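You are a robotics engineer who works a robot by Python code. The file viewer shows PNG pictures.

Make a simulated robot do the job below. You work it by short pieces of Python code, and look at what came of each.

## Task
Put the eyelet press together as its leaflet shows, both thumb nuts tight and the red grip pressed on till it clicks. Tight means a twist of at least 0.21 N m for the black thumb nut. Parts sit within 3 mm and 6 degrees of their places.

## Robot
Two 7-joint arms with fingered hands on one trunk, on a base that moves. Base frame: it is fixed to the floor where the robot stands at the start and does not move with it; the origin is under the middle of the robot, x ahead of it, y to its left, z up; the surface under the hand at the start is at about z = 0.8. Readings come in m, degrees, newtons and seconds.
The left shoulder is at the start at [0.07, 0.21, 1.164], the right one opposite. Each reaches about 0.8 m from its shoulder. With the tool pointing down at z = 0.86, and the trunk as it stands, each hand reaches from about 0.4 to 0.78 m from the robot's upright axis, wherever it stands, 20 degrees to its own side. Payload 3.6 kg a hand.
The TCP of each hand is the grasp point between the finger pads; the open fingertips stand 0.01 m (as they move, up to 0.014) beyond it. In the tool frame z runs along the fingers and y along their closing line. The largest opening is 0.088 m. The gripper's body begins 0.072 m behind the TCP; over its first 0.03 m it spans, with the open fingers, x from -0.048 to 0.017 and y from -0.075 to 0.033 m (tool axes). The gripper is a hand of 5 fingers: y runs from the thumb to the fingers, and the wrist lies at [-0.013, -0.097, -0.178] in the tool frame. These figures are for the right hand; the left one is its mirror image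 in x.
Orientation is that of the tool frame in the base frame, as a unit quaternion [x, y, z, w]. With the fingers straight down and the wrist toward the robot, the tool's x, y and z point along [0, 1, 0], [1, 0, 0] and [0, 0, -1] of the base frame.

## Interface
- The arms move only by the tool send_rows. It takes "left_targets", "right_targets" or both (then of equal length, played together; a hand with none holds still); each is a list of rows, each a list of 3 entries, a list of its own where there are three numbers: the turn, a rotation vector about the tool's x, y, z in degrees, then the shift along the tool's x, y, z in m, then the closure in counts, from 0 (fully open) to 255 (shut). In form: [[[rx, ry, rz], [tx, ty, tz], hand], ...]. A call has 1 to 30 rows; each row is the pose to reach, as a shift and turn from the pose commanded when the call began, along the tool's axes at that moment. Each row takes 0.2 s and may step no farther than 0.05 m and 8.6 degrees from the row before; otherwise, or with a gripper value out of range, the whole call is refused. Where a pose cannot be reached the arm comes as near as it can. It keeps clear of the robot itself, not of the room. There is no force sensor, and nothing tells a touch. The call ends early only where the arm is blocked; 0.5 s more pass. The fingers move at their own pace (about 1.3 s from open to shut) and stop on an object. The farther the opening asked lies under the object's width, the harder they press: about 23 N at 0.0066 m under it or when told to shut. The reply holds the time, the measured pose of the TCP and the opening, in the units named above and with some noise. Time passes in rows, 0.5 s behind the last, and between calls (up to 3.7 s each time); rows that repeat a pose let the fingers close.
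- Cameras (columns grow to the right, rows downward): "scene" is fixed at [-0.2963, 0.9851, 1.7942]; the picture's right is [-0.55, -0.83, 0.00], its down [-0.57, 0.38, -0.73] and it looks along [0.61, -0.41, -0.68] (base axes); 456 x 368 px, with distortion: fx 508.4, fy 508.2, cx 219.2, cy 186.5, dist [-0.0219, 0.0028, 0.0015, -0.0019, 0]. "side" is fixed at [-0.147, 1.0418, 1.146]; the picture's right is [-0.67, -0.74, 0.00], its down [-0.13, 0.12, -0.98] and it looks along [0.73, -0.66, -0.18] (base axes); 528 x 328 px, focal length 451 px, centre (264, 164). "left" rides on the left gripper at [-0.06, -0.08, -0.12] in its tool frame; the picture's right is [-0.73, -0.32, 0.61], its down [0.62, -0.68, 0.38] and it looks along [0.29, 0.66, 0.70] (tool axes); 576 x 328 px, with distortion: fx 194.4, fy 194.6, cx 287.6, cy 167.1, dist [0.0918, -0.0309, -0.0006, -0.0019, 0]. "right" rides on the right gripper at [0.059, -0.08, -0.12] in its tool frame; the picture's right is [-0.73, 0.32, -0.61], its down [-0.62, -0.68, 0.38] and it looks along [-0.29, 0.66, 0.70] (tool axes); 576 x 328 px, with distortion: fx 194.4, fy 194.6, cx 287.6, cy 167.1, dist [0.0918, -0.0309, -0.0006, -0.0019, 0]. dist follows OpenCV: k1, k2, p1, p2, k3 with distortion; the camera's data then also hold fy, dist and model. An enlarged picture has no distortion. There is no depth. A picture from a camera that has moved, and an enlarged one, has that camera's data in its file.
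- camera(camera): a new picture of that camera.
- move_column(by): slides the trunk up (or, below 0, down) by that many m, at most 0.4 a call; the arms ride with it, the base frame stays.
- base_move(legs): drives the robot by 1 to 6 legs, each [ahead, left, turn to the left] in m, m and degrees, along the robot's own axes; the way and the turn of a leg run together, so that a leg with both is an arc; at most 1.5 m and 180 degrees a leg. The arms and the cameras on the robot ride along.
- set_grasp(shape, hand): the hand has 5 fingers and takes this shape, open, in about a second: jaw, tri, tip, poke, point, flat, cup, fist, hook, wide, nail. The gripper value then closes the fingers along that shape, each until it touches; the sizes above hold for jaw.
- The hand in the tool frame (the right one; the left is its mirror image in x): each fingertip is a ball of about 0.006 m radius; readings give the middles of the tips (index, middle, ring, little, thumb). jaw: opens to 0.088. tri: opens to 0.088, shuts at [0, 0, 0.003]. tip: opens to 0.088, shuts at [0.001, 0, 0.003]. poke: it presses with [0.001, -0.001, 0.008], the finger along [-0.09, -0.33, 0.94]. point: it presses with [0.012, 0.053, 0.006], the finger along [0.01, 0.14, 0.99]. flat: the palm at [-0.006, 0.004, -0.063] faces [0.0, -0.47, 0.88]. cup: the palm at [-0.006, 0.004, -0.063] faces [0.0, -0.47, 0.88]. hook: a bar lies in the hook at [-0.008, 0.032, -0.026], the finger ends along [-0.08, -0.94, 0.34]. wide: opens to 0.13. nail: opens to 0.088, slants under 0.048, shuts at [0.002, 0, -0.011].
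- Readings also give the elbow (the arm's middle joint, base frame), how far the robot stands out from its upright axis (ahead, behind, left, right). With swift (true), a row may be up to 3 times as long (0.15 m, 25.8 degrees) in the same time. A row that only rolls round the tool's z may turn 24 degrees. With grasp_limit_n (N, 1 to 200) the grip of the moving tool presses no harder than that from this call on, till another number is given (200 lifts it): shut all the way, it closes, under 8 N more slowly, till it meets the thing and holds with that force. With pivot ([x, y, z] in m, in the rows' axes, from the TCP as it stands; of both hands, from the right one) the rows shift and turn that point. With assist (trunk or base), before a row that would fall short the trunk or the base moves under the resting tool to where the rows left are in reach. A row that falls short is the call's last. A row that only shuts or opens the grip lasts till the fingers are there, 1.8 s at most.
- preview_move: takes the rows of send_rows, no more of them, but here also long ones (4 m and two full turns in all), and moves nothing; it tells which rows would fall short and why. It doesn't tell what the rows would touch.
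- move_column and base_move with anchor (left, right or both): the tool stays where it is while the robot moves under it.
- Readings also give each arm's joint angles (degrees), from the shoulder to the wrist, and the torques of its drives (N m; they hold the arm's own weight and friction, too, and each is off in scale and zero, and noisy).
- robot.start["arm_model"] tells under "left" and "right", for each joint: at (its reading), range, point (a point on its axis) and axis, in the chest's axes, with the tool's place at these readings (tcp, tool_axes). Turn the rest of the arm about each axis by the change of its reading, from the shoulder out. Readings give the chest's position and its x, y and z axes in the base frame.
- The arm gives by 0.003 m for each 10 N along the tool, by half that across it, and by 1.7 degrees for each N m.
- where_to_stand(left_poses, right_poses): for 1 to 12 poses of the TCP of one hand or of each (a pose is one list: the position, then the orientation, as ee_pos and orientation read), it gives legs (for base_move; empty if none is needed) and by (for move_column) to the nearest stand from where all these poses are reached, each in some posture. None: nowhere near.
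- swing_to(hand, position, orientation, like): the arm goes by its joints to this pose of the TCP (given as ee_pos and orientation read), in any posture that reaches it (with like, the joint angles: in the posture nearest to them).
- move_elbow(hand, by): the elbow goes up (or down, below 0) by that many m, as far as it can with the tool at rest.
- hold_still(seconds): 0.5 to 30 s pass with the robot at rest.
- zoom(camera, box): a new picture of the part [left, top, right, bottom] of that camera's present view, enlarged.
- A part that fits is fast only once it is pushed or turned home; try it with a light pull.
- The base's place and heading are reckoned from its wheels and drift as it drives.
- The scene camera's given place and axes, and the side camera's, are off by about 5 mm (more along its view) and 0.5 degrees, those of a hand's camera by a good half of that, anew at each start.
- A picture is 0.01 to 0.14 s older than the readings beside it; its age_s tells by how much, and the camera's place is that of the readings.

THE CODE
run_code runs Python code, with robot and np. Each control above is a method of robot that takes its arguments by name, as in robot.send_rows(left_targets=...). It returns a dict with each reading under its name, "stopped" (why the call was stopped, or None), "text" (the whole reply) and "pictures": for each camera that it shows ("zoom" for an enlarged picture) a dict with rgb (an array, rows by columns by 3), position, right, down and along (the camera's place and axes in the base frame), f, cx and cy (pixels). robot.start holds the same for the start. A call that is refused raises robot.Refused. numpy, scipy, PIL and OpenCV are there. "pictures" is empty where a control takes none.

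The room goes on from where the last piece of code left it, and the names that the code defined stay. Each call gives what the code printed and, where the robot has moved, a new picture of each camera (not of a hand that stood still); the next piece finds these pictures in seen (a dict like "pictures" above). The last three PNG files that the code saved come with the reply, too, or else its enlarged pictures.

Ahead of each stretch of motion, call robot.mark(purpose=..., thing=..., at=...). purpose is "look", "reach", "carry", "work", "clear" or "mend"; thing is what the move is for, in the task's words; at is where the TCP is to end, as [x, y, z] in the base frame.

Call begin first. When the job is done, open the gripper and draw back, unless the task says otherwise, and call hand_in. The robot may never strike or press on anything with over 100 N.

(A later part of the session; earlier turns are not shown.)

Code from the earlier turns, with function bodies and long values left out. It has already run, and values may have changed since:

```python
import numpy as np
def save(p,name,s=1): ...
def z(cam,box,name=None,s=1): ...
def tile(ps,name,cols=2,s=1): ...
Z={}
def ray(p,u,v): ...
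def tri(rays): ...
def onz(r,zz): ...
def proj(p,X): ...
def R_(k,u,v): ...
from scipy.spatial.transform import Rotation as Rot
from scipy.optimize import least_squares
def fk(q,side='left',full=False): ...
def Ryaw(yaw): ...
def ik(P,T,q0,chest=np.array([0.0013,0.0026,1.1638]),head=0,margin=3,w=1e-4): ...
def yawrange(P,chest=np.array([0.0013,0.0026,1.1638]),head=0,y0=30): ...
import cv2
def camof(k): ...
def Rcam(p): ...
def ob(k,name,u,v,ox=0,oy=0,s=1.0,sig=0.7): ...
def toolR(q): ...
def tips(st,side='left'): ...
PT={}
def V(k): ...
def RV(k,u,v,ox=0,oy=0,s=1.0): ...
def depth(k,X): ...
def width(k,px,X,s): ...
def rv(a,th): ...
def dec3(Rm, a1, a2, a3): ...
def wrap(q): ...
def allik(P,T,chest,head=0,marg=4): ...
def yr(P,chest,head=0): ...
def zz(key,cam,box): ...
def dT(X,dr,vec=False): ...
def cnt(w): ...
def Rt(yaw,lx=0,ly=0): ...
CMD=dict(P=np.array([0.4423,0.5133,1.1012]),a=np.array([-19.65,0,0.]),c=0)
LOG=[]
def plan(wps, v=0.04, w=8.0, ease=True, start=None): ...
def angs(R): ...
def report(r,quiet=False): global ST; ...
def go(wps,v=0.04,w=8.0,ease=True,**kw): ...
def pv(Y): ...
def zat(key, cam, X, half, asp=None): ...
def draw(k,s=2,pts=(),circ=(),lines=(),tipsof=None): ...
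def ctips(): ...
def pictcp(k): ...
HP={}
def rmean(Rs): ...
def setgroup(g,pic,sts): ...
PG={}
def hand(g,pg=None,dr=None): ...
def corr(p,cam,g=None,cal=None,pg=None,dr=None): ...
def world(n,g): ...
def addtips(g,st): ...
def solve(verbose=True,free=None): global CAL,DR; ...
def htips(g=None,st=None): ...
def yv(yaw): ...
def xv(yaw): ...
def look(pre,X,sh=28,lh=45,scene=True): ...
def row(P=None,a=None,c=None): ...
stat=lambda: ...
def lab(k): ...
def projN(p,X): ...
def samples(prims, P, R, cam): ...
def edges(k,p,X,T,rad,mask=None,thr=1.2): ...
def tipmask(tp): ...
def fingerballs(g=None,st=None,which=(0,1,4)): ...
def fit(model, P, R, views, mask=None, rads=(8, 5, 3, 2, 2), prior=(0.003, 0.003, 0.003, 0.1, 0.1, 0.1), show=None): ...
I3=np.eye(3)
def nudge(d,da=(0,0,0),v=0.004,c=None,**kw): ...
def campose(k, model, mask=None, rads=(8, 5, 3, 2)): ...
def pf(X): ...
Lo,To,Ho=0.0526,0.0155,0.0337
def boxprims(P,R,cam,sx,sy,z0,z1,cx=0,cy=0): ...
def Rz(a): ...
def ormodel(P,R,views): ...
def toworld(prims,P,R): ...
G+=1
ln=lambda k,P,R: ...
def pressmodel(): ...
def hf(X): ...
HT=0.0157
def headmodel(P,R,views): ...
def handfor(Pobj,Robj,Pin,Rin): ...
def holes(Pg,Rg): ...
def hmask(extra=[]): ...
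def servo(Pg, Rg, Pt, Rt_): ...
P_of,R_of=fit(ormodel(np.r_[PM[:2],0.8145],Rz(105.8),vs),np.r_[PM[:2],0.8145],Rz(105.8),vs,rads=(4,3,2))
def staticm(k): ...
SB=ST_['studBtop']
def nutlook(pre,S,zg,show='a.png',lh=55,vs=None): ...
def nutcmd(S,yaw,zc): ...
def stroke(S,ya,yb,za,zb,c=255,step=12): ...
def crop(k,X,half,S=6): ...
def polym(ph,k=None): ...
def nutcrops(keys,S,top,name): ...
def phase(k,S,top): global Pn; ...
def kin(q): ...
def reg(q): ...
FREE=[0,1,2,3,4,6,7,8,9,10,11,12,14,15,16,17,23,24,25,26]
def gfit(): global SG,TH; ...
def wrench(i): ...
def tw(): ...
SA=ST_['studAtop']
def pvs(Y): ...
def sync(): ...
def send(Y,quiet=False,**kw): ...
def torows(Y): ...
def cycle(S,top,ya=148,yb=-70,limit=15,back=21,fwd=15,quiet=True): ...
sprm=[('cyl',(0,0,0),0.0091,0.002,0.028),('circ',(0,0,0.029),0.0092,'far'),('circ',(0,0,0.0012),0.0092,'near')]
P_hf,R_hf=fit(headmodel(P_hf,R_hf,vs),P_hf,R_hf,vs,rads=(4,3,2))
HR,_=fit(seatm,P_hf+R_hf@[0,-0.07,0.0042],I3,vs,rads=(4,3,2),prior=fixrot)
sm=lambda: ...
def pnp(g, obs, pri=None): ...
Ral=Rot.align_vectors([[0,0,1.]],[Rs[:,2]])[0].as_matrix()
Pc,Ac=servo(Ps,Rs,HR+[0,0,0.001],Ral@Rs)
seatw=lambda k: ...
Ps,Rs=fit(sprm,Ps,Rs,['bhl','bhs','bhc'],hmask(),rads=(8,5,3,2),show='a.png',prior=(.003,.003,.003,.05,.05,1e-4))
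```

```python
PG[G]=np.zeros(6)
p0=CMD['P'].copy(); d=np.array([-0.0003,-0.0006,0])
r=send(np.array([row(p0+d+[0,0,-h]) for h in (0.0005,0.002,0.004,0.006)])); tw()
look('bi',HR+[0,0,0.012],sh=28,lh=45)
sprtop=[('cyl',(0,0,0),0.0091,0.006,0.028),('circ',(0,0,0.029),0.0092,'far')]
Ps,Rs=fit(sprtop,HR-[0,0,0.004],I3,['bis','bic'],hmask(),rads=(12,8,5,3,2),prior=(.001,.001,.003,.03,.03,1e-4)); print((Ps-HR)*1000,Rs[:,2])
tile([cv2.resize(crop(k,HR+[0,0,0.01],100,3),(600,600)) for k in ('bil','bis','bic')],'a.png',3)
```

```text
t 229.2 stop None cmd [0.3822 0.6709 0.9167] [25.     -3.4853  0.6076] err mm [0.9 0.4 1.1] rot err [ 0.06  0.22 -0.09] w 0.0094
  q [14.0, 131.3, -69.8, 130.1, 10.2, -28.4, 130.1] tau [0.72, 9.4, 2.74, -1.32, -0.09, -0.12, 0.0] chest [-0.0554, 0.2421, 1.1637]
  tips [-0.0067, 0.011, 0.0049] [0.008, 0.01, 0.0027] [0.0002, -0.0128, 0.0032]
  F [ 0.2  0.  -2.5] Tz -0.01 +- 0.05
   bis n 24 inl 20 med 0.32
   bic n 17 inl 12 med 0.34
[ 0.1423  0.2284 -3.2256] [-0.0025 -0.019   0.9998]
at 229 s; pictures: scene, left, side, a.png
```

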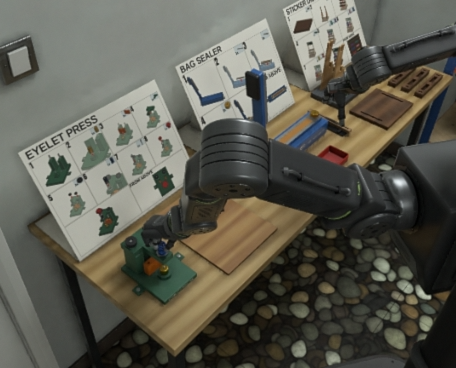

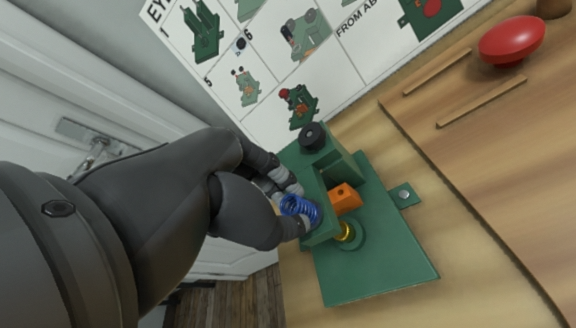

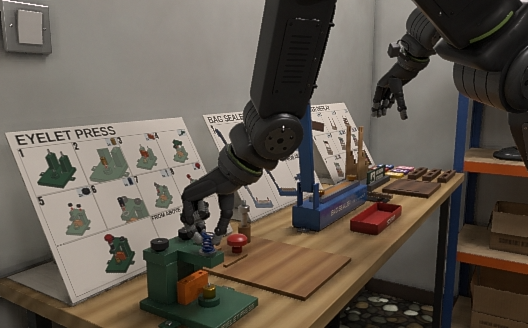

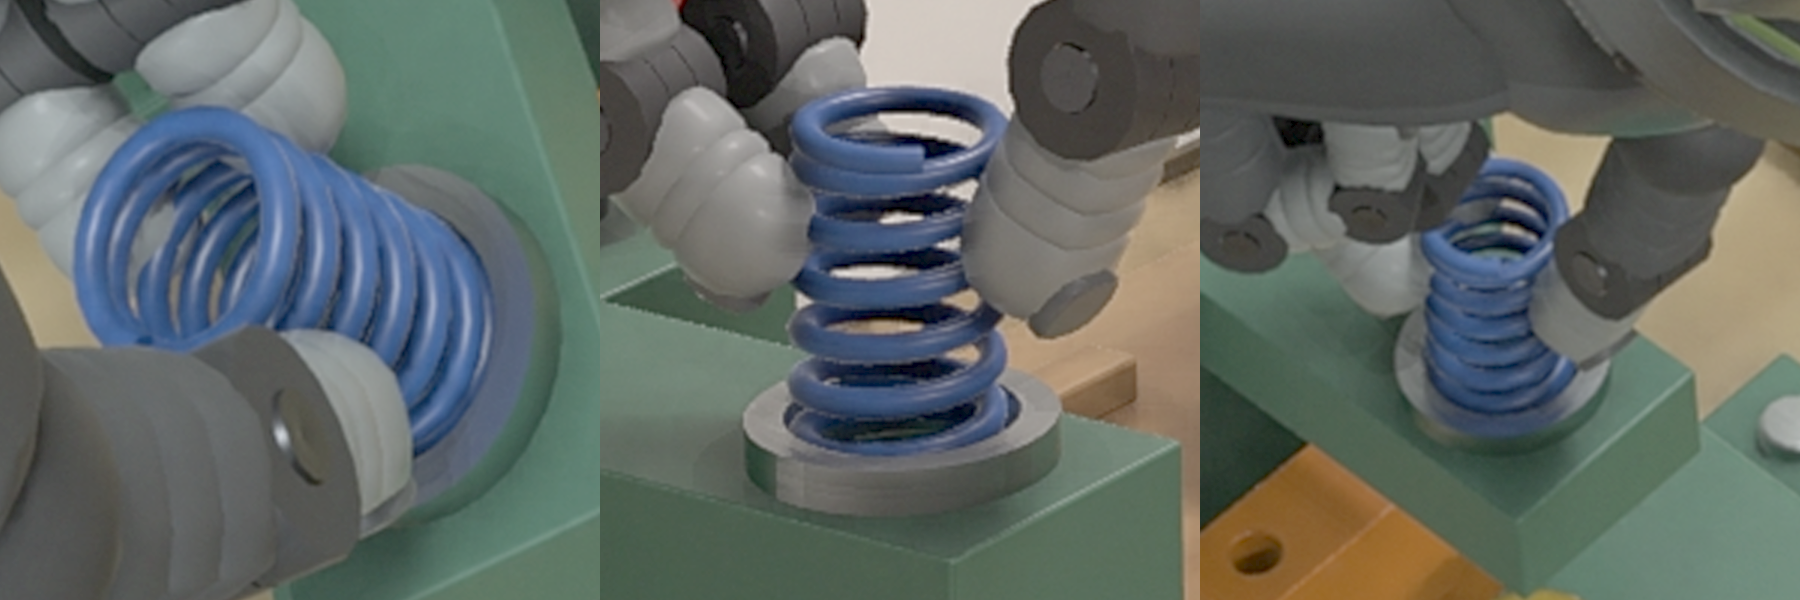

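```python
PL=PT['plungtop'].copy(); print(PL)
def zon(k,u,v,ox,oy,s,X,rad=0):
    # height at which the pixel's ray passes the near side of a vertical cylinder at X
    o,d=RV(k,u,v,ox,oy,s); h=np.linalg.norm(d[:2]); t=((X[:2]-o[:2])@(d[:2]/h)-rad)/h; return (o+t*d)[2]
print('collar top near',zon('s2',1187,100,792,0,1.5,PL,0.012),'collar bottom near',zon('s2',1187,136,792,0,1.5,PL,0.012),'spigot base',zon('s2',1187,87,792,0,1.5,PL,0.005),'holder top',zon('s2',1189,250,792,0,1.5,PL,0.0138))
plm=[('cyl',(0,0,0),0.0049,-0.010,-0.002),('cyl',(0,0,0),0.012,-0.022,-0.013),('cyl',(0,0,0),0.0059,-0.052,-0.030),('circ',(0,0,-0.023),0.012,'near'),('circ',(0,0,-0.012),0.012,'far'),('circ',(0,0,0),0.004,'far')]
zat('pls','side',PL-[0,0,0.035],30); zat('plc','scene',PL-[0,0,0.035],31)
Pp,Rp=fit(plm,PL,I3,['pls','c2','l7','l5','a1'],rads=(5,3,2),show='a.png',prior=(.003,.003,.003,.03,.03,1e-4)); print(Pp,Rp[:,2])
```

```text
[0.5702 0.4515 0.9004]
collar top near 0.8867670610382483 collar bottom near 0.876397412685186 spigot base 0.8885835968648138 holder top 0.8438787814255719
   pls n 108 inl 93 med 0.3
   c2 n 110 inl 89 med 0.49
   l7 n 106 inl 82 med 0.45
   l5 n 108 inl 87 med 0.46
   a1 n 106 inl 86 med 0.28
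[0.571  0.4511 0.8995] [ 0.0142 -0.004   0.9999]
at 229 s; pictures: a.png
```

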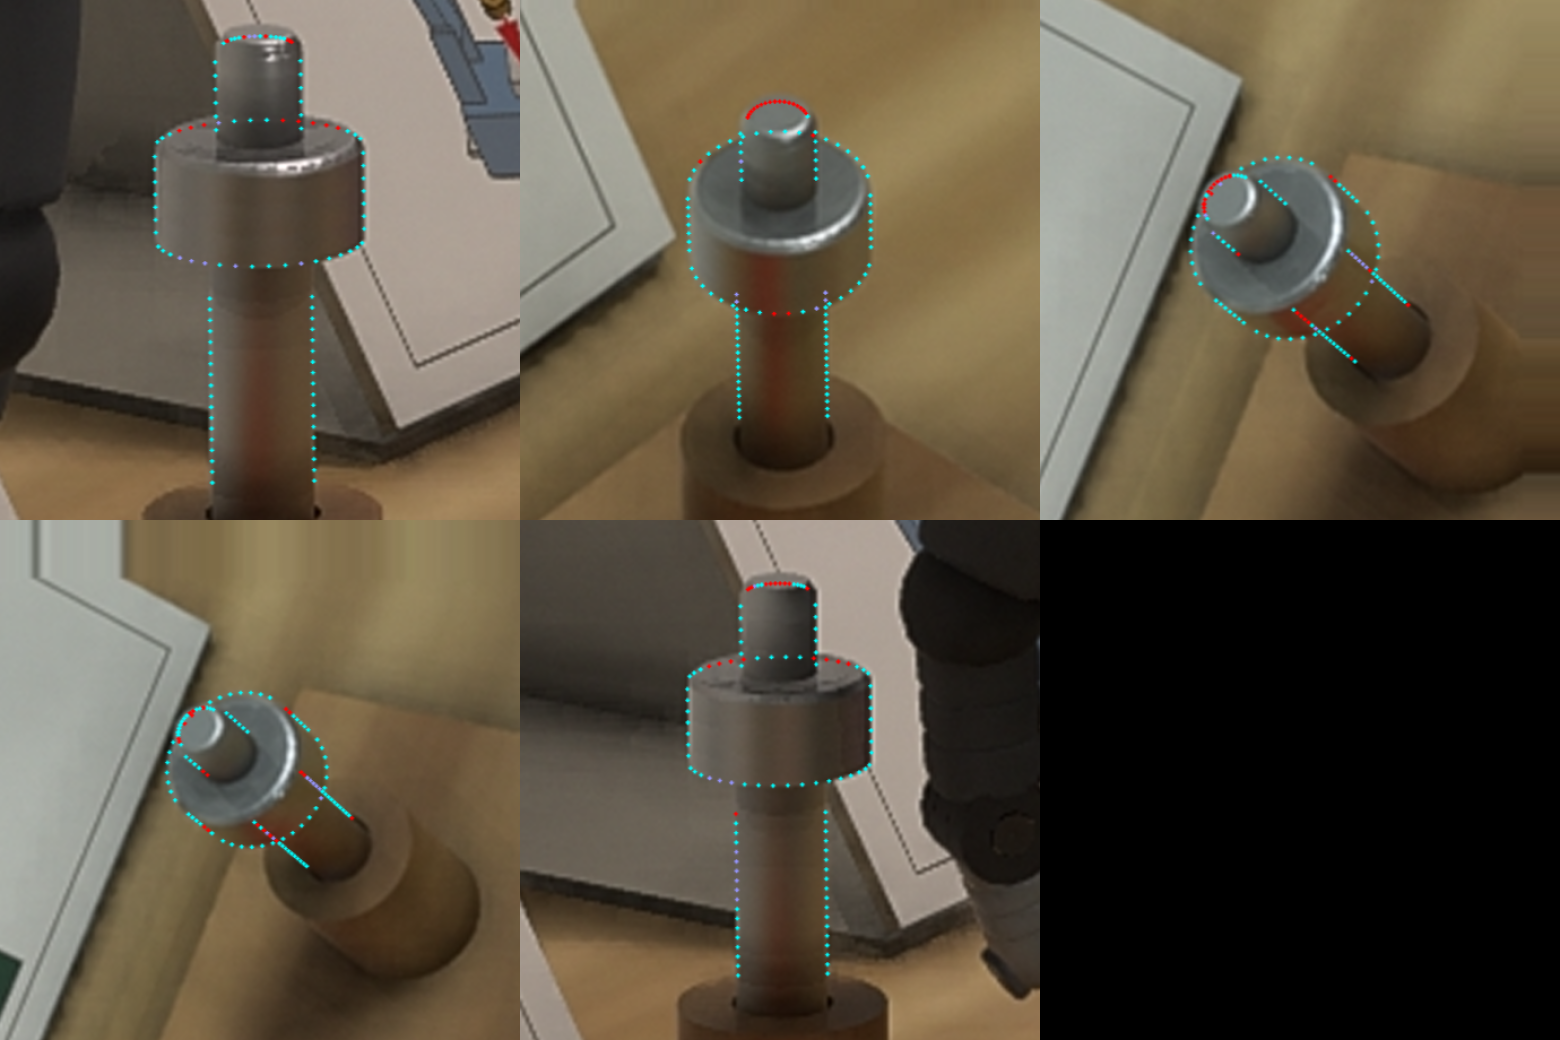

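```python
plm=[('cyl',(0,0,0),0.0049,-0.010,-0.002),('cyl',(0,0,0),0.012,-0.023,-0.014),('cyl',(0,0,0),0.0059,-0.053,-0.031),('circ',(0,0,-0.024),0.012,'near'),('circ',(0,0,-0.0126),0.0118,'far'),('circ',(0,0,-0.0003),0.0044,'far')]
PLt,Rp=fit(plm,Pp+[0,0,0.001],Rp,['pls','c2','l7','l5','a1'],rads=(3,2),prior=(.003,.003,.003,.03,.03,1e-4)); print(PLt,Rp[:,2])
PC=PLt+Rp@[0,0,-0.018]; B=np.array([0.0003,0.0005,-0.0003]); yw=-10; c=cnt(0.038); p0=CMD['P'].copy()
hv=PC+[0,0,0.017]-B
wp=[(p0+[0,0,0.025],CMD['a'],c),(p0+[0.05,-0.07,0.04],[12,-1,0],c),(hv+[-0.012,0.014,0.04],[yw+2,0,0],c),(hv+[0,0,0.015],[yw,0,0],c),(hv,[yw,0,0],c)]
Y=np.vstack([row(c=c),plan(wp,v=0.035,start=dict(P=p0,a=CMD['a'],c=c))])
robot.mark(purpose="reach",thing="steel plunger",at=[PC[0],PC[1],0.885])
r=send(Y,grasp_limit_n=200); FREE.append(len(LOG)-1)
look('bj',PC,sh=28,lh=55,scene=False); zat('bjp','side',HR+[0,0,0.005],28); zat('bjc','scene',HR+[0,0,0.005],31)
P,R=hand(G); print(P-CMD['P'],R.T@(PC-P))
tile([draw(k,1.5,circ=[(PLt-[0,0,0.0126],0.0118)],tipsof=htips()) for k in ('bjl','bjs')]+[draw('bjp',1.5),draw('bjc',1.5)],'a.png',2)
```

```text
pls n 109 inl 101 med 0.27
   c2 n 111 inl 108 med 0.26
   l7 n 105 inl 90 med 0.26
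   l5 n 107 inl 91 med 0.27
   a1 n 106 inl 95 med 0.28
[0.5706 0.4514 0.9008] [0.0013 0.0029 1.    ]
t 233.5 stop None cmd [0.5702 0.4509 0.9001] [-10.   0.   0.] err mm [-2.6 -0.4  0. ] rot err [ 0.09  0.07 -0.18] w 0.0361
  q [-42.3, 140.7, -7.1, 105.8, 23.0, -12.1, 125.3] tau [9.59, 5.61, 2.68, -2.46, -0.13, -0.32, -0.03] chest [-0.053, 0.2417, 1.1624]
  tips [-0.0072, 0.0251, 0.0044] [0.007, 0.0248, 0.0044] [0.0004, -0.0256, 0.0027]
[-0.0026 -0.0005 -0.0009] [0.0014 0.0027 0.0164]
at 234 s; pictures: scene, left, side, a.png
```

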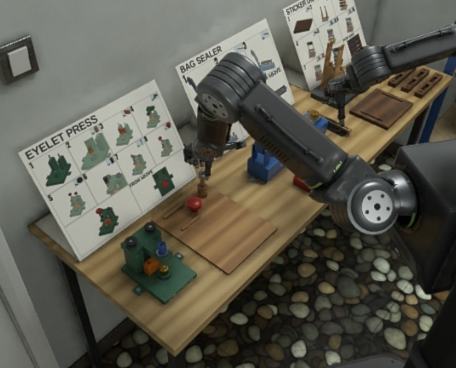

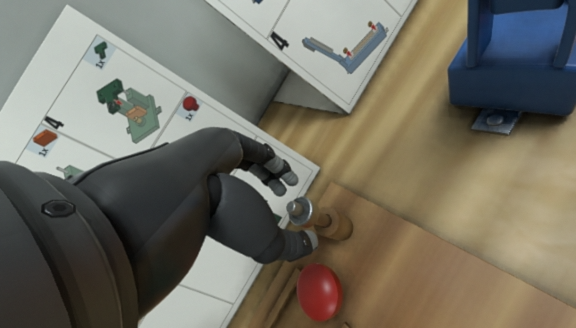

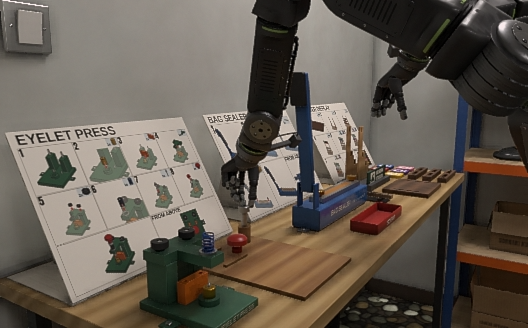

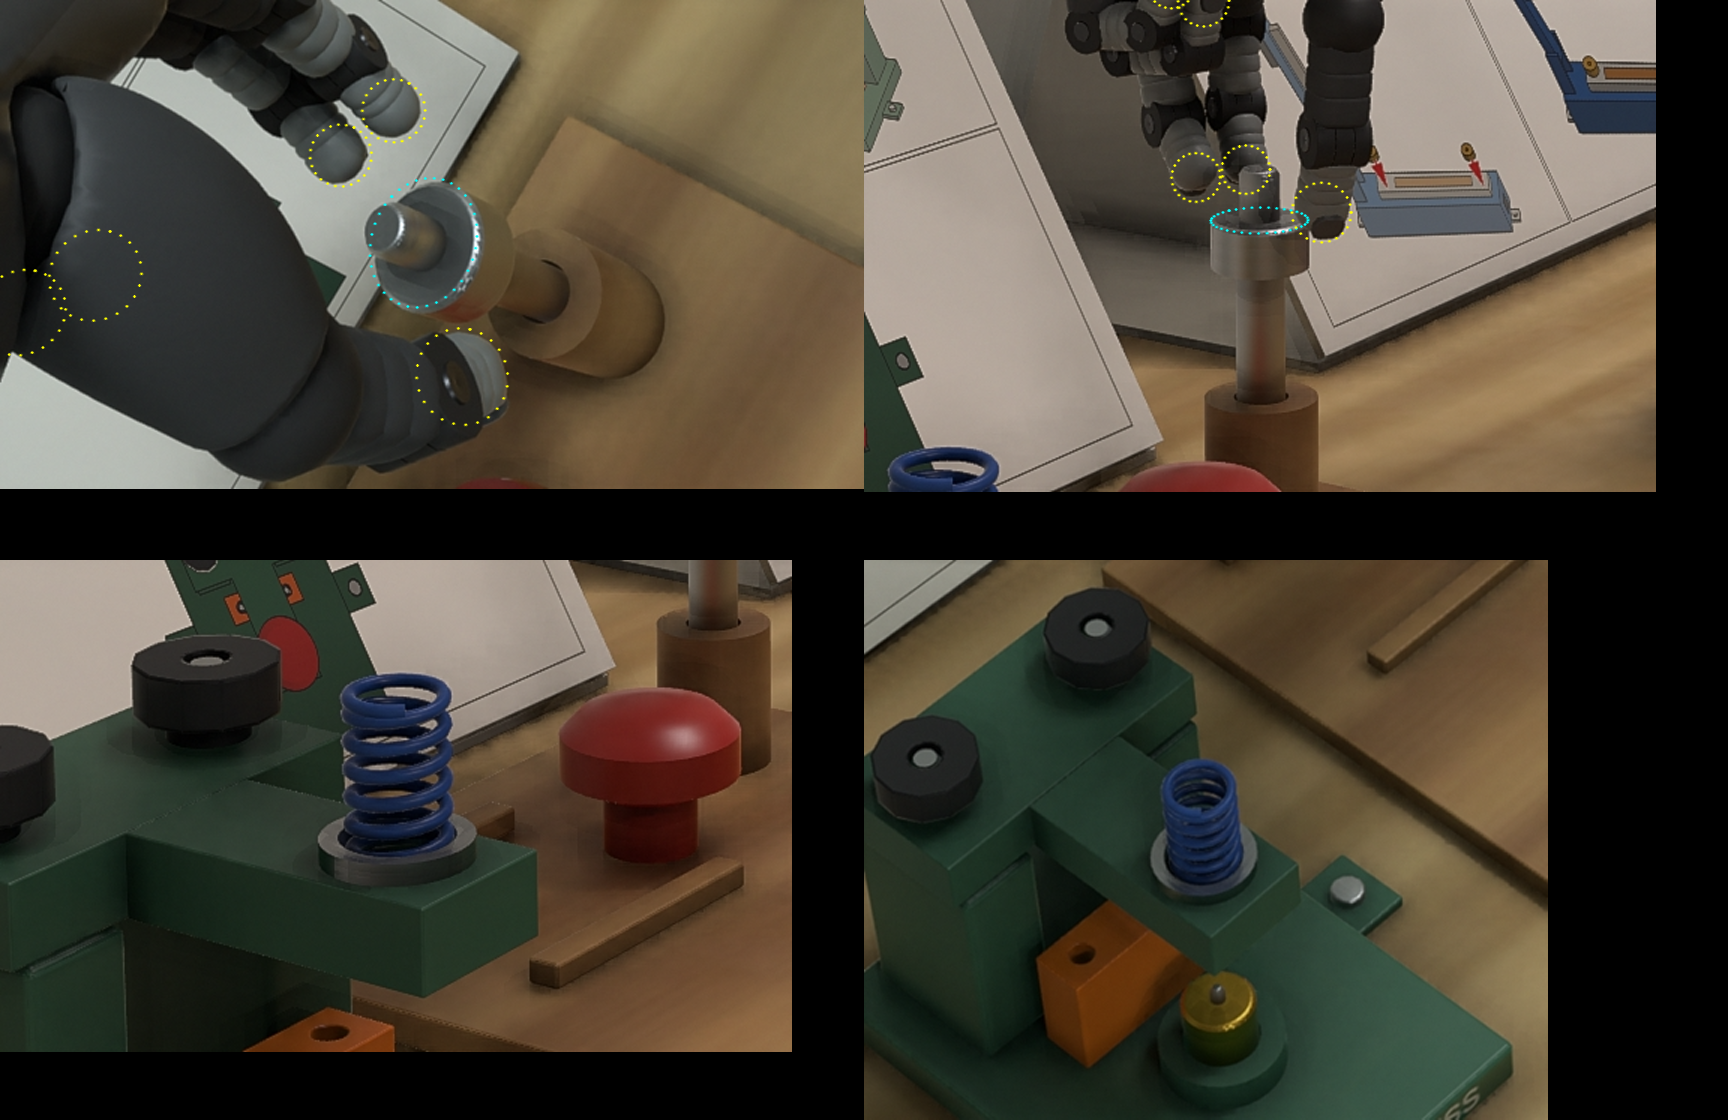

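```python
p0=CMD['P'].copy(); d=0.0024*yv(yw)+0.0005*xv(yw)
Y=np.array([row(p0+d+[0,0,-h]) for h in (0.003,0.009,0.0125,0.0138)]+[row(p0+d+[0,0,-0.0138],c=255)])
r=send(Y,grasp_limit_n=14); tw()
look('bk',PC-[0,0,0.008],sh=28,lh=55)
Pp,Rp=fit(plm,PLt,I3,['bkl','bks','bkc'],hmask(),rads=(8,5,3,2),show='a.png',prior=(.002,.002,.001,.03,.03,1e-4)); P,R=hand(G); print(Pp-PLt,Rp[:,2],R.T@(Pp-P),P-CMD['P'])
```

```text
t 236.3 stop None cmd [0.5727 0.4509 0.8863] [-10.   0.   0.] err mm [-0.6  0.8 -1.2] rot err [ 0.    0.   -0.18] w 0.0157
  q [-45.3, 139.0, -5.0, 104.1, 22.2, -13.0, 124.8] tau [10.55, 5.92, 2.98, -2.85, -0.1, -0.3, 0.02] chest [-0.053, 0.2416, 1.1624]
  tips [-0.0082, 0.013, 0.0029] [0.0076, 0.0128, 0.0024] [0.0001, -0.0161, 0.0017]
  F [ 0.  -0.   0.4] Tz -0.0 +- 0.05
   bkl n 57 inl 48 med 0.46
   bks n 71 inl 60 med 0.27
   bkc n 60 inl 58 med 0.27
[ 0.0014 -0.0003  0.0001] [ 0.0234 -0.0048  0.9997] [-0.0002 -0.0001 -0.0155] [-0.0006  0.0003 -0.0008]
at 236 s; pictures: scene, left, side, a.png
```

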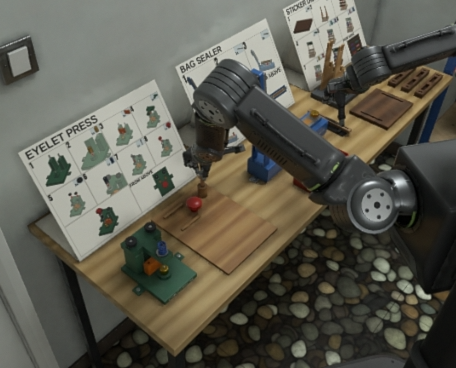

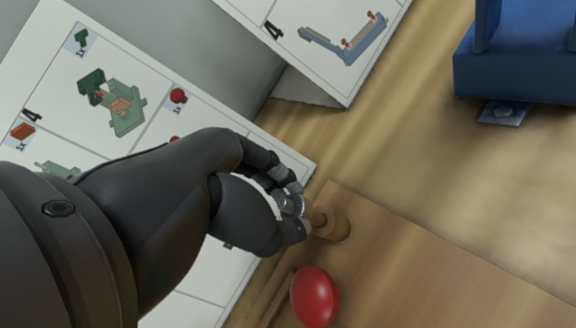

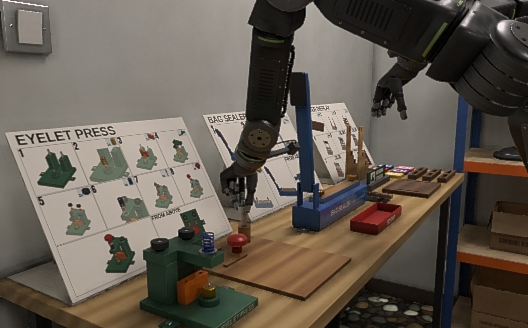

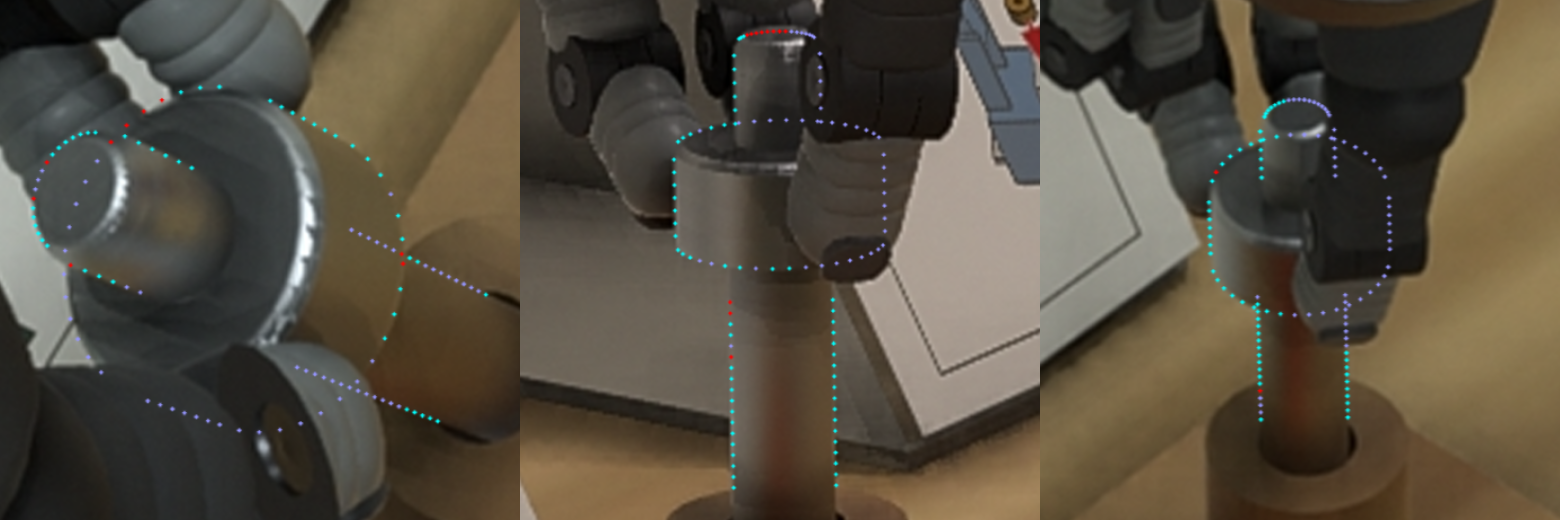

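```python
Pin=R.T@(Pp-P); Rin=R.T@Rp; p0=CMD['P'].copy(); B=np.array([-0.0003,0.0007,0])
hv=np.r_[HR[:2],1.0245]-Rt(25)@Pin-B
robot.mark(purpose="carry",thing="steel plunger",at=[HR[0],HR[1],0.933])
Y1=np.array([row(p0+[-0.0005*min(1,h/0.01),0,h]) for h in (0.004,0.012,0.024,0.040)])
wp=[(p0+[-0.002,0.002,0.06],[yw],255),(p0+[-0.07,0.08,0.122],[3],255),(hv+[0.025,-0.03,0.012],[22],255),(hv+[0,0,0.004],[25],255),(hv,[25],255)]
Y=np.vstack([Y1,plan(wp,v=0.028,start=dict(P=Y1[-1,:3],a=CMD['a'],c=255))]); print(len(Y))
r=send(Y); FREE.append(len(LOG)-1)
look('bl',HR+[0,0,0.075],sh=45,lh=60); zat('bls2','side',HR+[0,0,0.03],28); zat('blc2','scene',HR+[0,0,0.03],31)
tile([draw(k,1.5,circ=[(HR,0.0134)],pts=[SA,SB,PT['tabR'],PT['baseFR']]) for k in ('bll','bls','bls2','blc')],'a.png',2)
```

```text
18
t 240.4 stop None cmd [0.3831 0.6719 1.009 ] [25.  0.  0.] err mm [-0.8 -0.7  0.4] rot err [-0.16 -0.04  0.09] w 0.015
  q [37.0, 139.3, -66.3, 129.7, 69.0, -31.5, 69.4] tau [0.26, 7.87, 4.5, -2.26, -0.3, 0.12, 0.06] chest [-0.0549, 0.2421, 1.1647]
  tips [-0.0081, 0.0126, 0.0031] [0.0076, 0.0128, 0.0024] [0.0001, -0.0161, 0.0017]
at 240 s; pictures: scene, left, side, a.png
```

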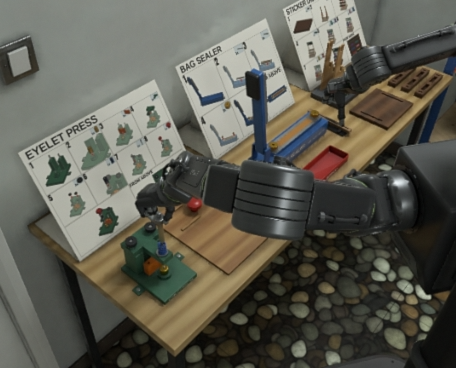

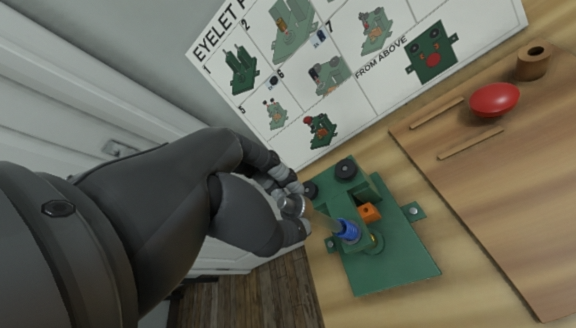

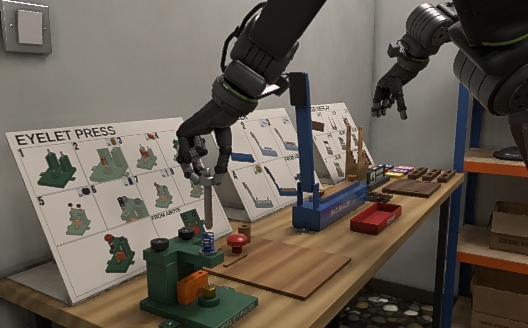

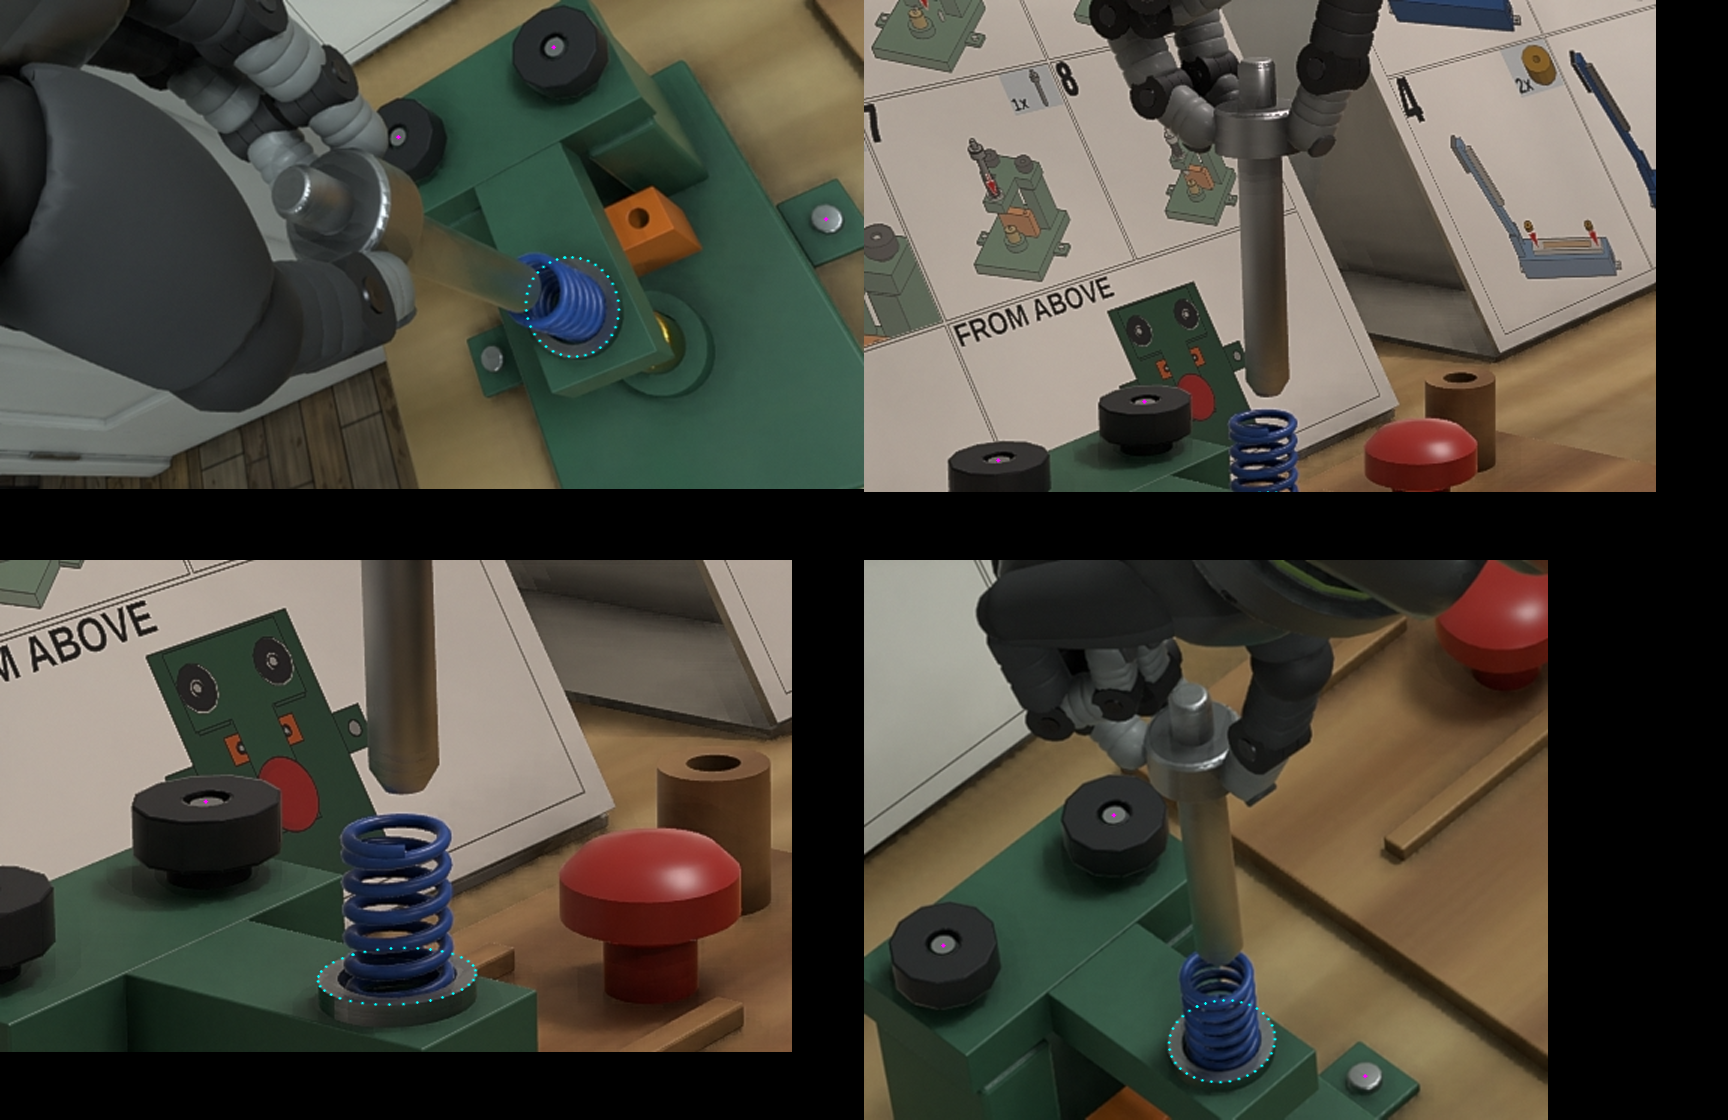

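```python
pnp(G,[('bll',SB,554,47,0,0,1.5,1),('bll',SA,398,138,0,0,1.5,1),('bll',PT['tabR'],826,218,0,0,1.5,1),('bll',P_of+R_of@[-0.018,0,Ho],638,217,0,0,1.5,1),('bll',PT['tabL'],491,358,0,0,1.5,1)])
PLEN=0.092
plm2=[plm[0],plm[1],('cyl',(0,0,0),0.0059,-0.085,-0.040),plm[3],plm[4],plm[5],('circ',(0,0,-PLEN),0.0036,'near')]
P,R=hand(G)
Pp,Rp=fit(plm2,P+R@Pin,R@Rin,['bll','bls','bls2','blc'],hmask(),rads=(8,5,3,2),show='a.png',prior=(.002,.002,.002,.03,.03,1e-4))
print('top',(Pp-HR)*1000,'tip',(Pp+Rp@[0,0,-PLEN]-HR)*1000,Rp[:,2],R.T@(Pp-P))
Ps,Rs=fit(sprtop,HR-[0,0,0.004],I3,['bjp','bjc','bls2'],None,rads=(5,3,2),prior=(.001,.001,.003,.03,.03,1e-4)); print('spring top',(Ps+Rs@[0,0,0.03]-HR)*1000,Rs[:,2])
```

```text
pnp [-0.02  0.04  0.1 ] [-0.    0.04  0.01] [-0.4 -0.2  0.1 -1.  -0.3  0.2  0.1  0.5  0.6  0.7]
   bll n 123 inl 102 med 0.4
   bls n 144 inl 132 med 0.28
   bls2 n 70 inl 70 med 0.25
   blc n 140 inl 119 med 0.49
top [ -0.0179  -0.5478 125.6009] tip [-1.6016 -1.3042 33.6177] [0.0172 0.0082 0.9998] [-0.0001  0.0002 -0.015 ]
   bjp n 52 inl 40 med 0.54
   bjc n 54 inl 54 med 0.27
   bls2 n 51 inl 42 med 0.41
spring top [ 0.0688 -0.3873 26.4944] [-0.0128  0.0091  0.9999]
at 240 s; pictures: a.png
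```

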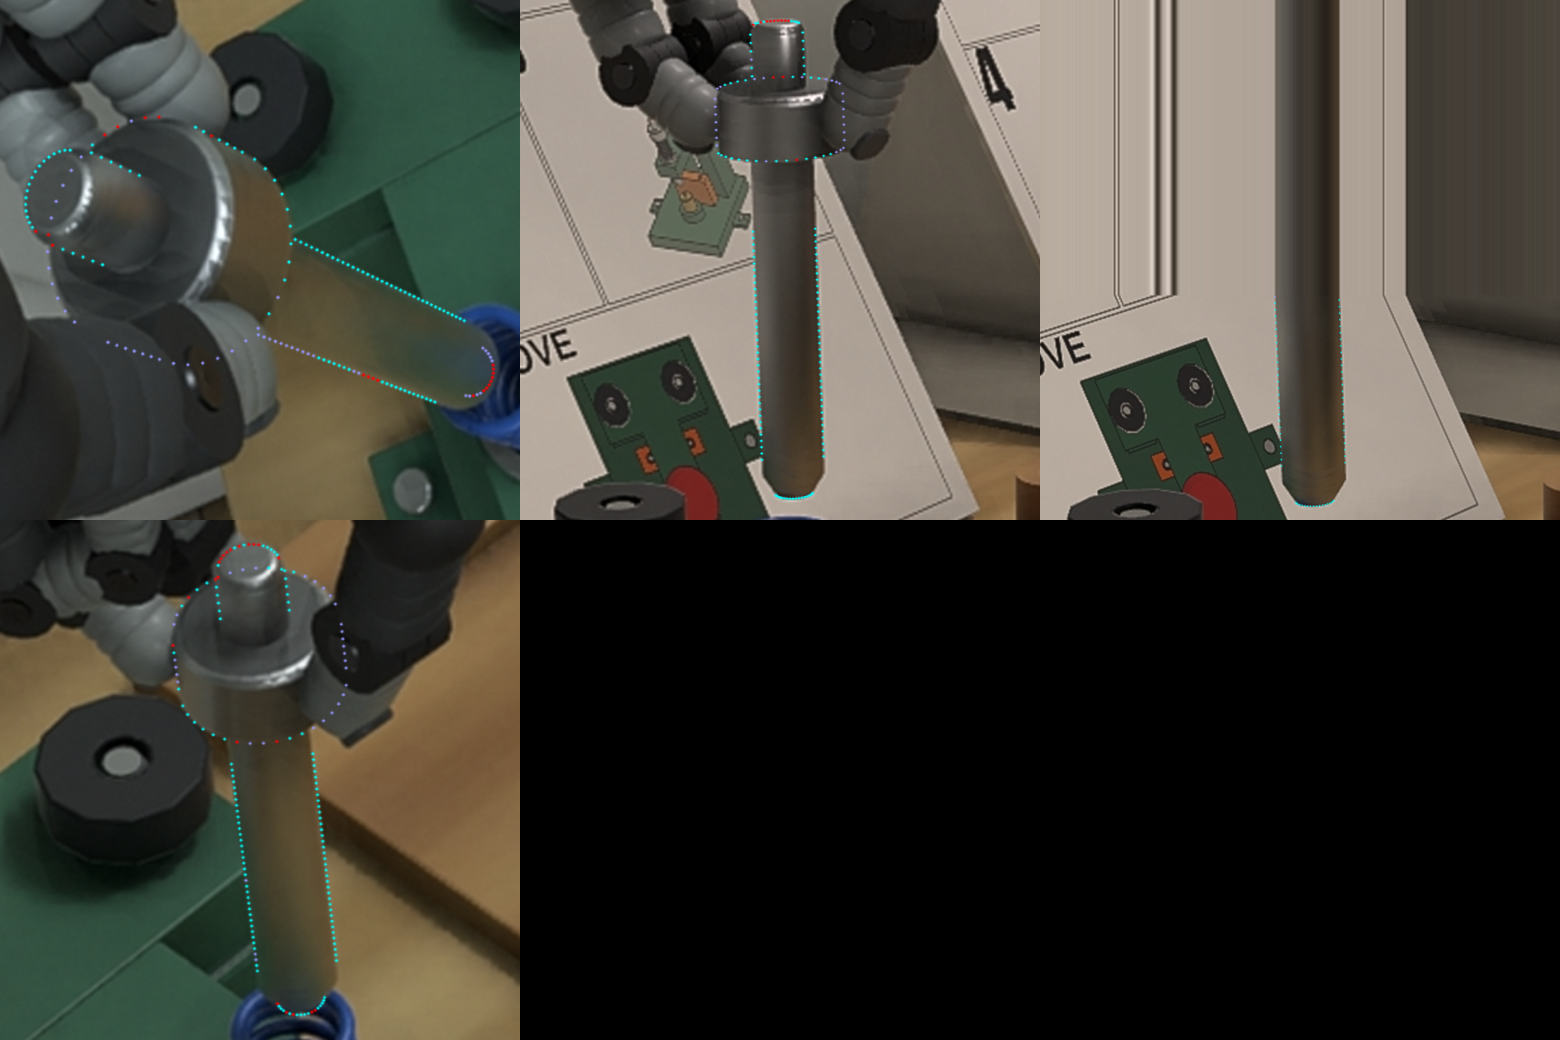

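```python
Ral=Rot.align_vectors([[0,0,1.]],[Rp[:,2]])[0].as_matrix()
Pc,Ac=servo(Pp,Rp,np.r_[HR[:2],Pp[2]-0.004],Ral@Rp); print(Pc,Ac)
robot.mark(purpose="carry",thing="steel plunger",at=[float(Pc[0]),float(Pc[1]),0.9335])
r=go([(Pc,Ac,255),(Pc+[0,0,-0.028],Ac,255)],v=0.006,w=1.0); tw()
Pe=np.r_[HR[:2],Pp[2]-0.032]
look('pq',Pe+[0,0,-0.046],sh=32,lh=60)
Pq,Rq=fit(plm2,Pe,Ral@Rp,['pqs','pqc','pql'],show='a.png')
print((Pq-HR)*1000,(Pq+Rq@[0,0,-0.092]-HR)*1000,Rq[:,2])
tile([Z['pqs'],Z['pqc'],Z['pql']],'b.png',2)
```

```text
[0.3834 0.6726 1.005 ] [25.     -1.093   0.0101]
t 242.4 stop None cmd [0.3834 0.6726 0.977 ] [25.     -1.093   0.0101] err mm [0.7 0.4 1.8] rot err [0.04 0.25 0.09] w 0.0153
  q [40.7, 134.4, -72.0, 130.1, 56.7, -33.5, 77.0] tau [0.1, 8.04, 4.8, -1.97, -0.42, 0.06, 0.09] chest [-0.0549, 0.242, 1.1647]
  tips [-0.0074, 0.0111, 0.0026] [0.0076, 0.0128, 0.0024] [0.0001, -0.0161, 0.0017]
  F [0.5 0.6 0.3] Tz 0.05 +- 0.05
   pqs n 152 inl 125 med 0.47
   pqc n 151 inl 115 med 0.51
   pql n 145 inl 122 med 0.47
[ 0.4775  0.559  94.2975] [ 0.0294 -0.027   2.3004] [0.0049 0.0064 1.    ]
at 242 s; pictures: scene, left, side, a.png, b.png
```

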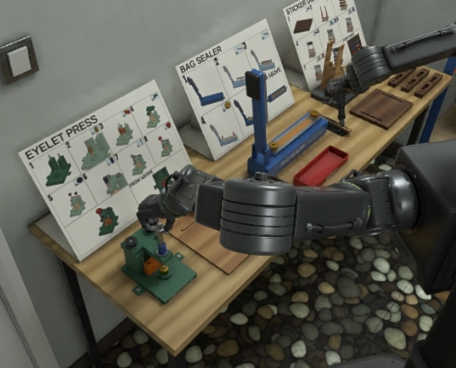

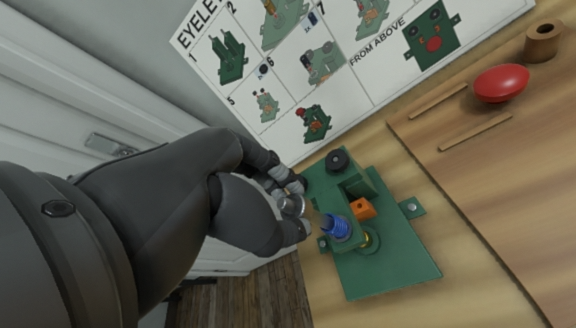

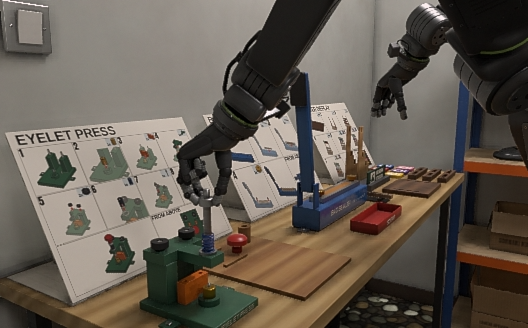

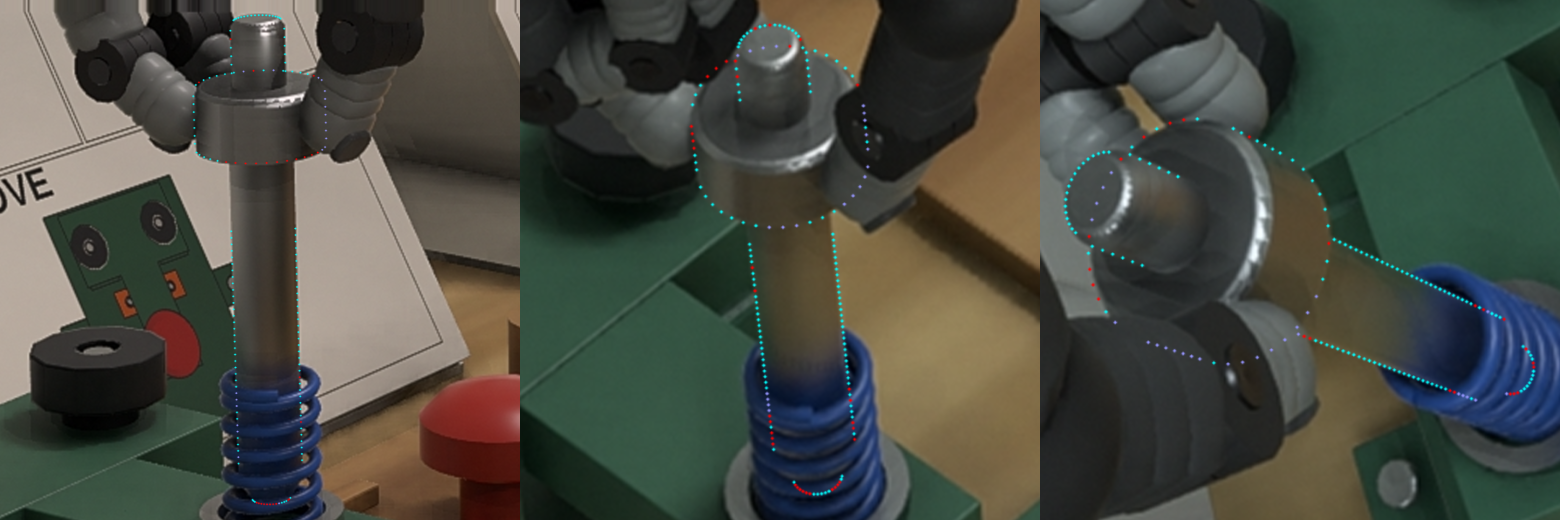

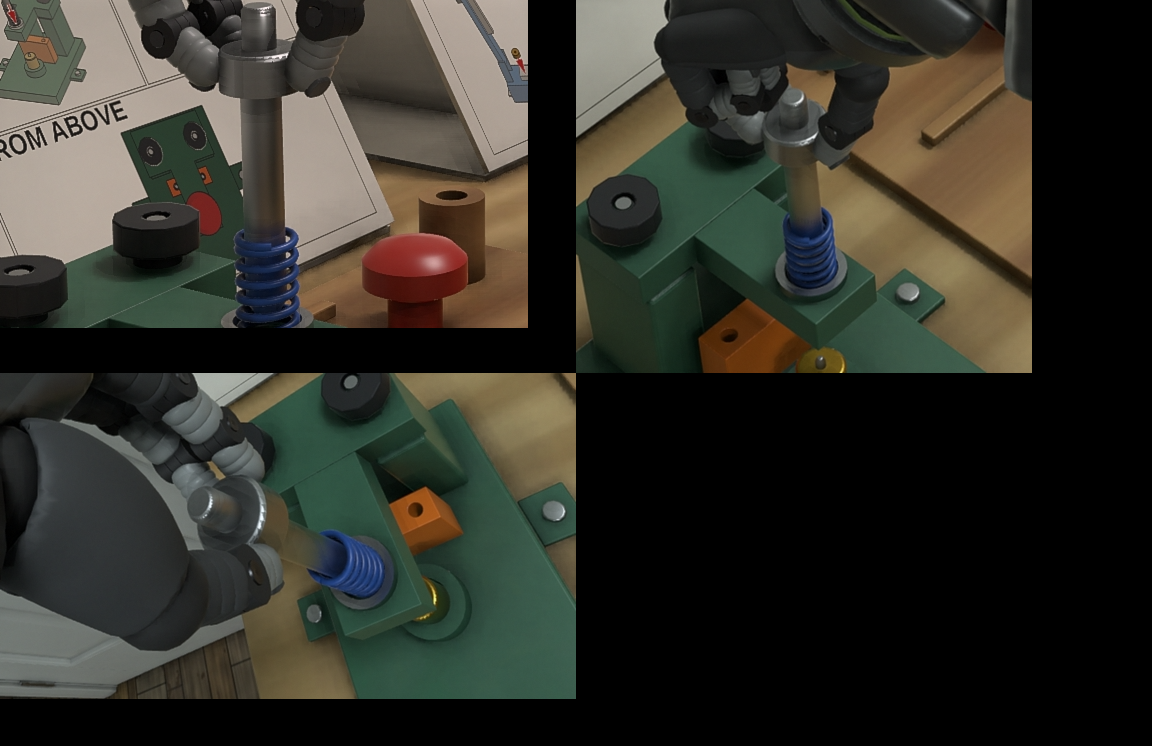

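```python
r=nudge((-0.0002,-0.0002,-0.020),v=0.005); tw()
w_,s_=wrench(len(LOG)-1)
if abs(w_[2])<4 and not r['stopped']:
    r=nudge((0,0,-0.023),v=0.006); tw()
Pe=Pq+(CMD['P']-(Pc+[0,0,-0.028]))
look('pr',Pe+[0,0,-0.04],sh=32,lh=60)
plm3=[('cyl', (0, 0, 0), 0.0049, -0.01, -0.002), ('cyl', (0, 0, 0), 0.012, -0.023, -0.014), ('cyl', (0, 0, 0), 0.0059, -0.085, -0.076), ('circ', (0, 0, -0.024), 0.012, 'near'), ('circ', (0, 0, -0.0126), 0.0118, 'far'), ('circ', (0, 0, -0.0003), 0.0044, 'far')]
Pq2,Rq2=fit(plm3,Pe,Rq,['prs','prc','prl'],show='a.png')
print((Pq2-HR)*1000,Rq2[:,2])
tile([Z['prs'],Z['prc'],Z['prl']],'b.png',2)
```

```text
t 243.9 stop None cmd [0.3832 0.6724 0.957 ] [25.     -1.093   0.0101] err mm [0.3 0.4 1.1] rot err [0.1  0.35 0.1 ] w 0.0153
  q [42.7, 131.7, -75.6, 129.9, 50.9, -34.5, 80.3] tau [0.22, 8.55, 4.62, -1.33, -0.41, 0.1, 0.05] chest [-0.0549, 0.242, 1.1647]
  tips [-0.0074, 0.0111, 0.0026] [0.0076, 0.0128, 0.0024] [0.0001, -0.0161, 0.0017]
  F [-0.4 -0.1  0.7] Tz -0.03 +- 0.05
t 245.2 stop None cmd [0.3832 0.6724 0.934 ] [25.     -1.093   0.0101] err mm [-0.2  0.9  1. ] rot err [0.04 0.25 0.09] w 0.0153
  q [45.1, 128.4, -80.2, 129.2, 44.6, -35.5, 84.0] tau [0.4, 7.63, 4.82, -0.96, -0.41, -0.02, 0.07] chest [-0.0548, 0.2421, 1.1647]
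  tips [-0.0074, 0.0111, 0.0026] [0.009, 0.0122, 0.003] [0.0001, -0.0161, 0.0017]
  F [0.1 0.1 0.3] Tz 0.04 +- 0.05
   prs n 77 inl 65 med 0.48
   prc n 65 inl 39 med 0.76
   prl n 61 inl 47 med 0.5
[-1.0176  0.4192 52.0258] [-0.0108 -0.0034  0.9999]
at 245 s; pictures: scene, left, side, a.png, b.png
```

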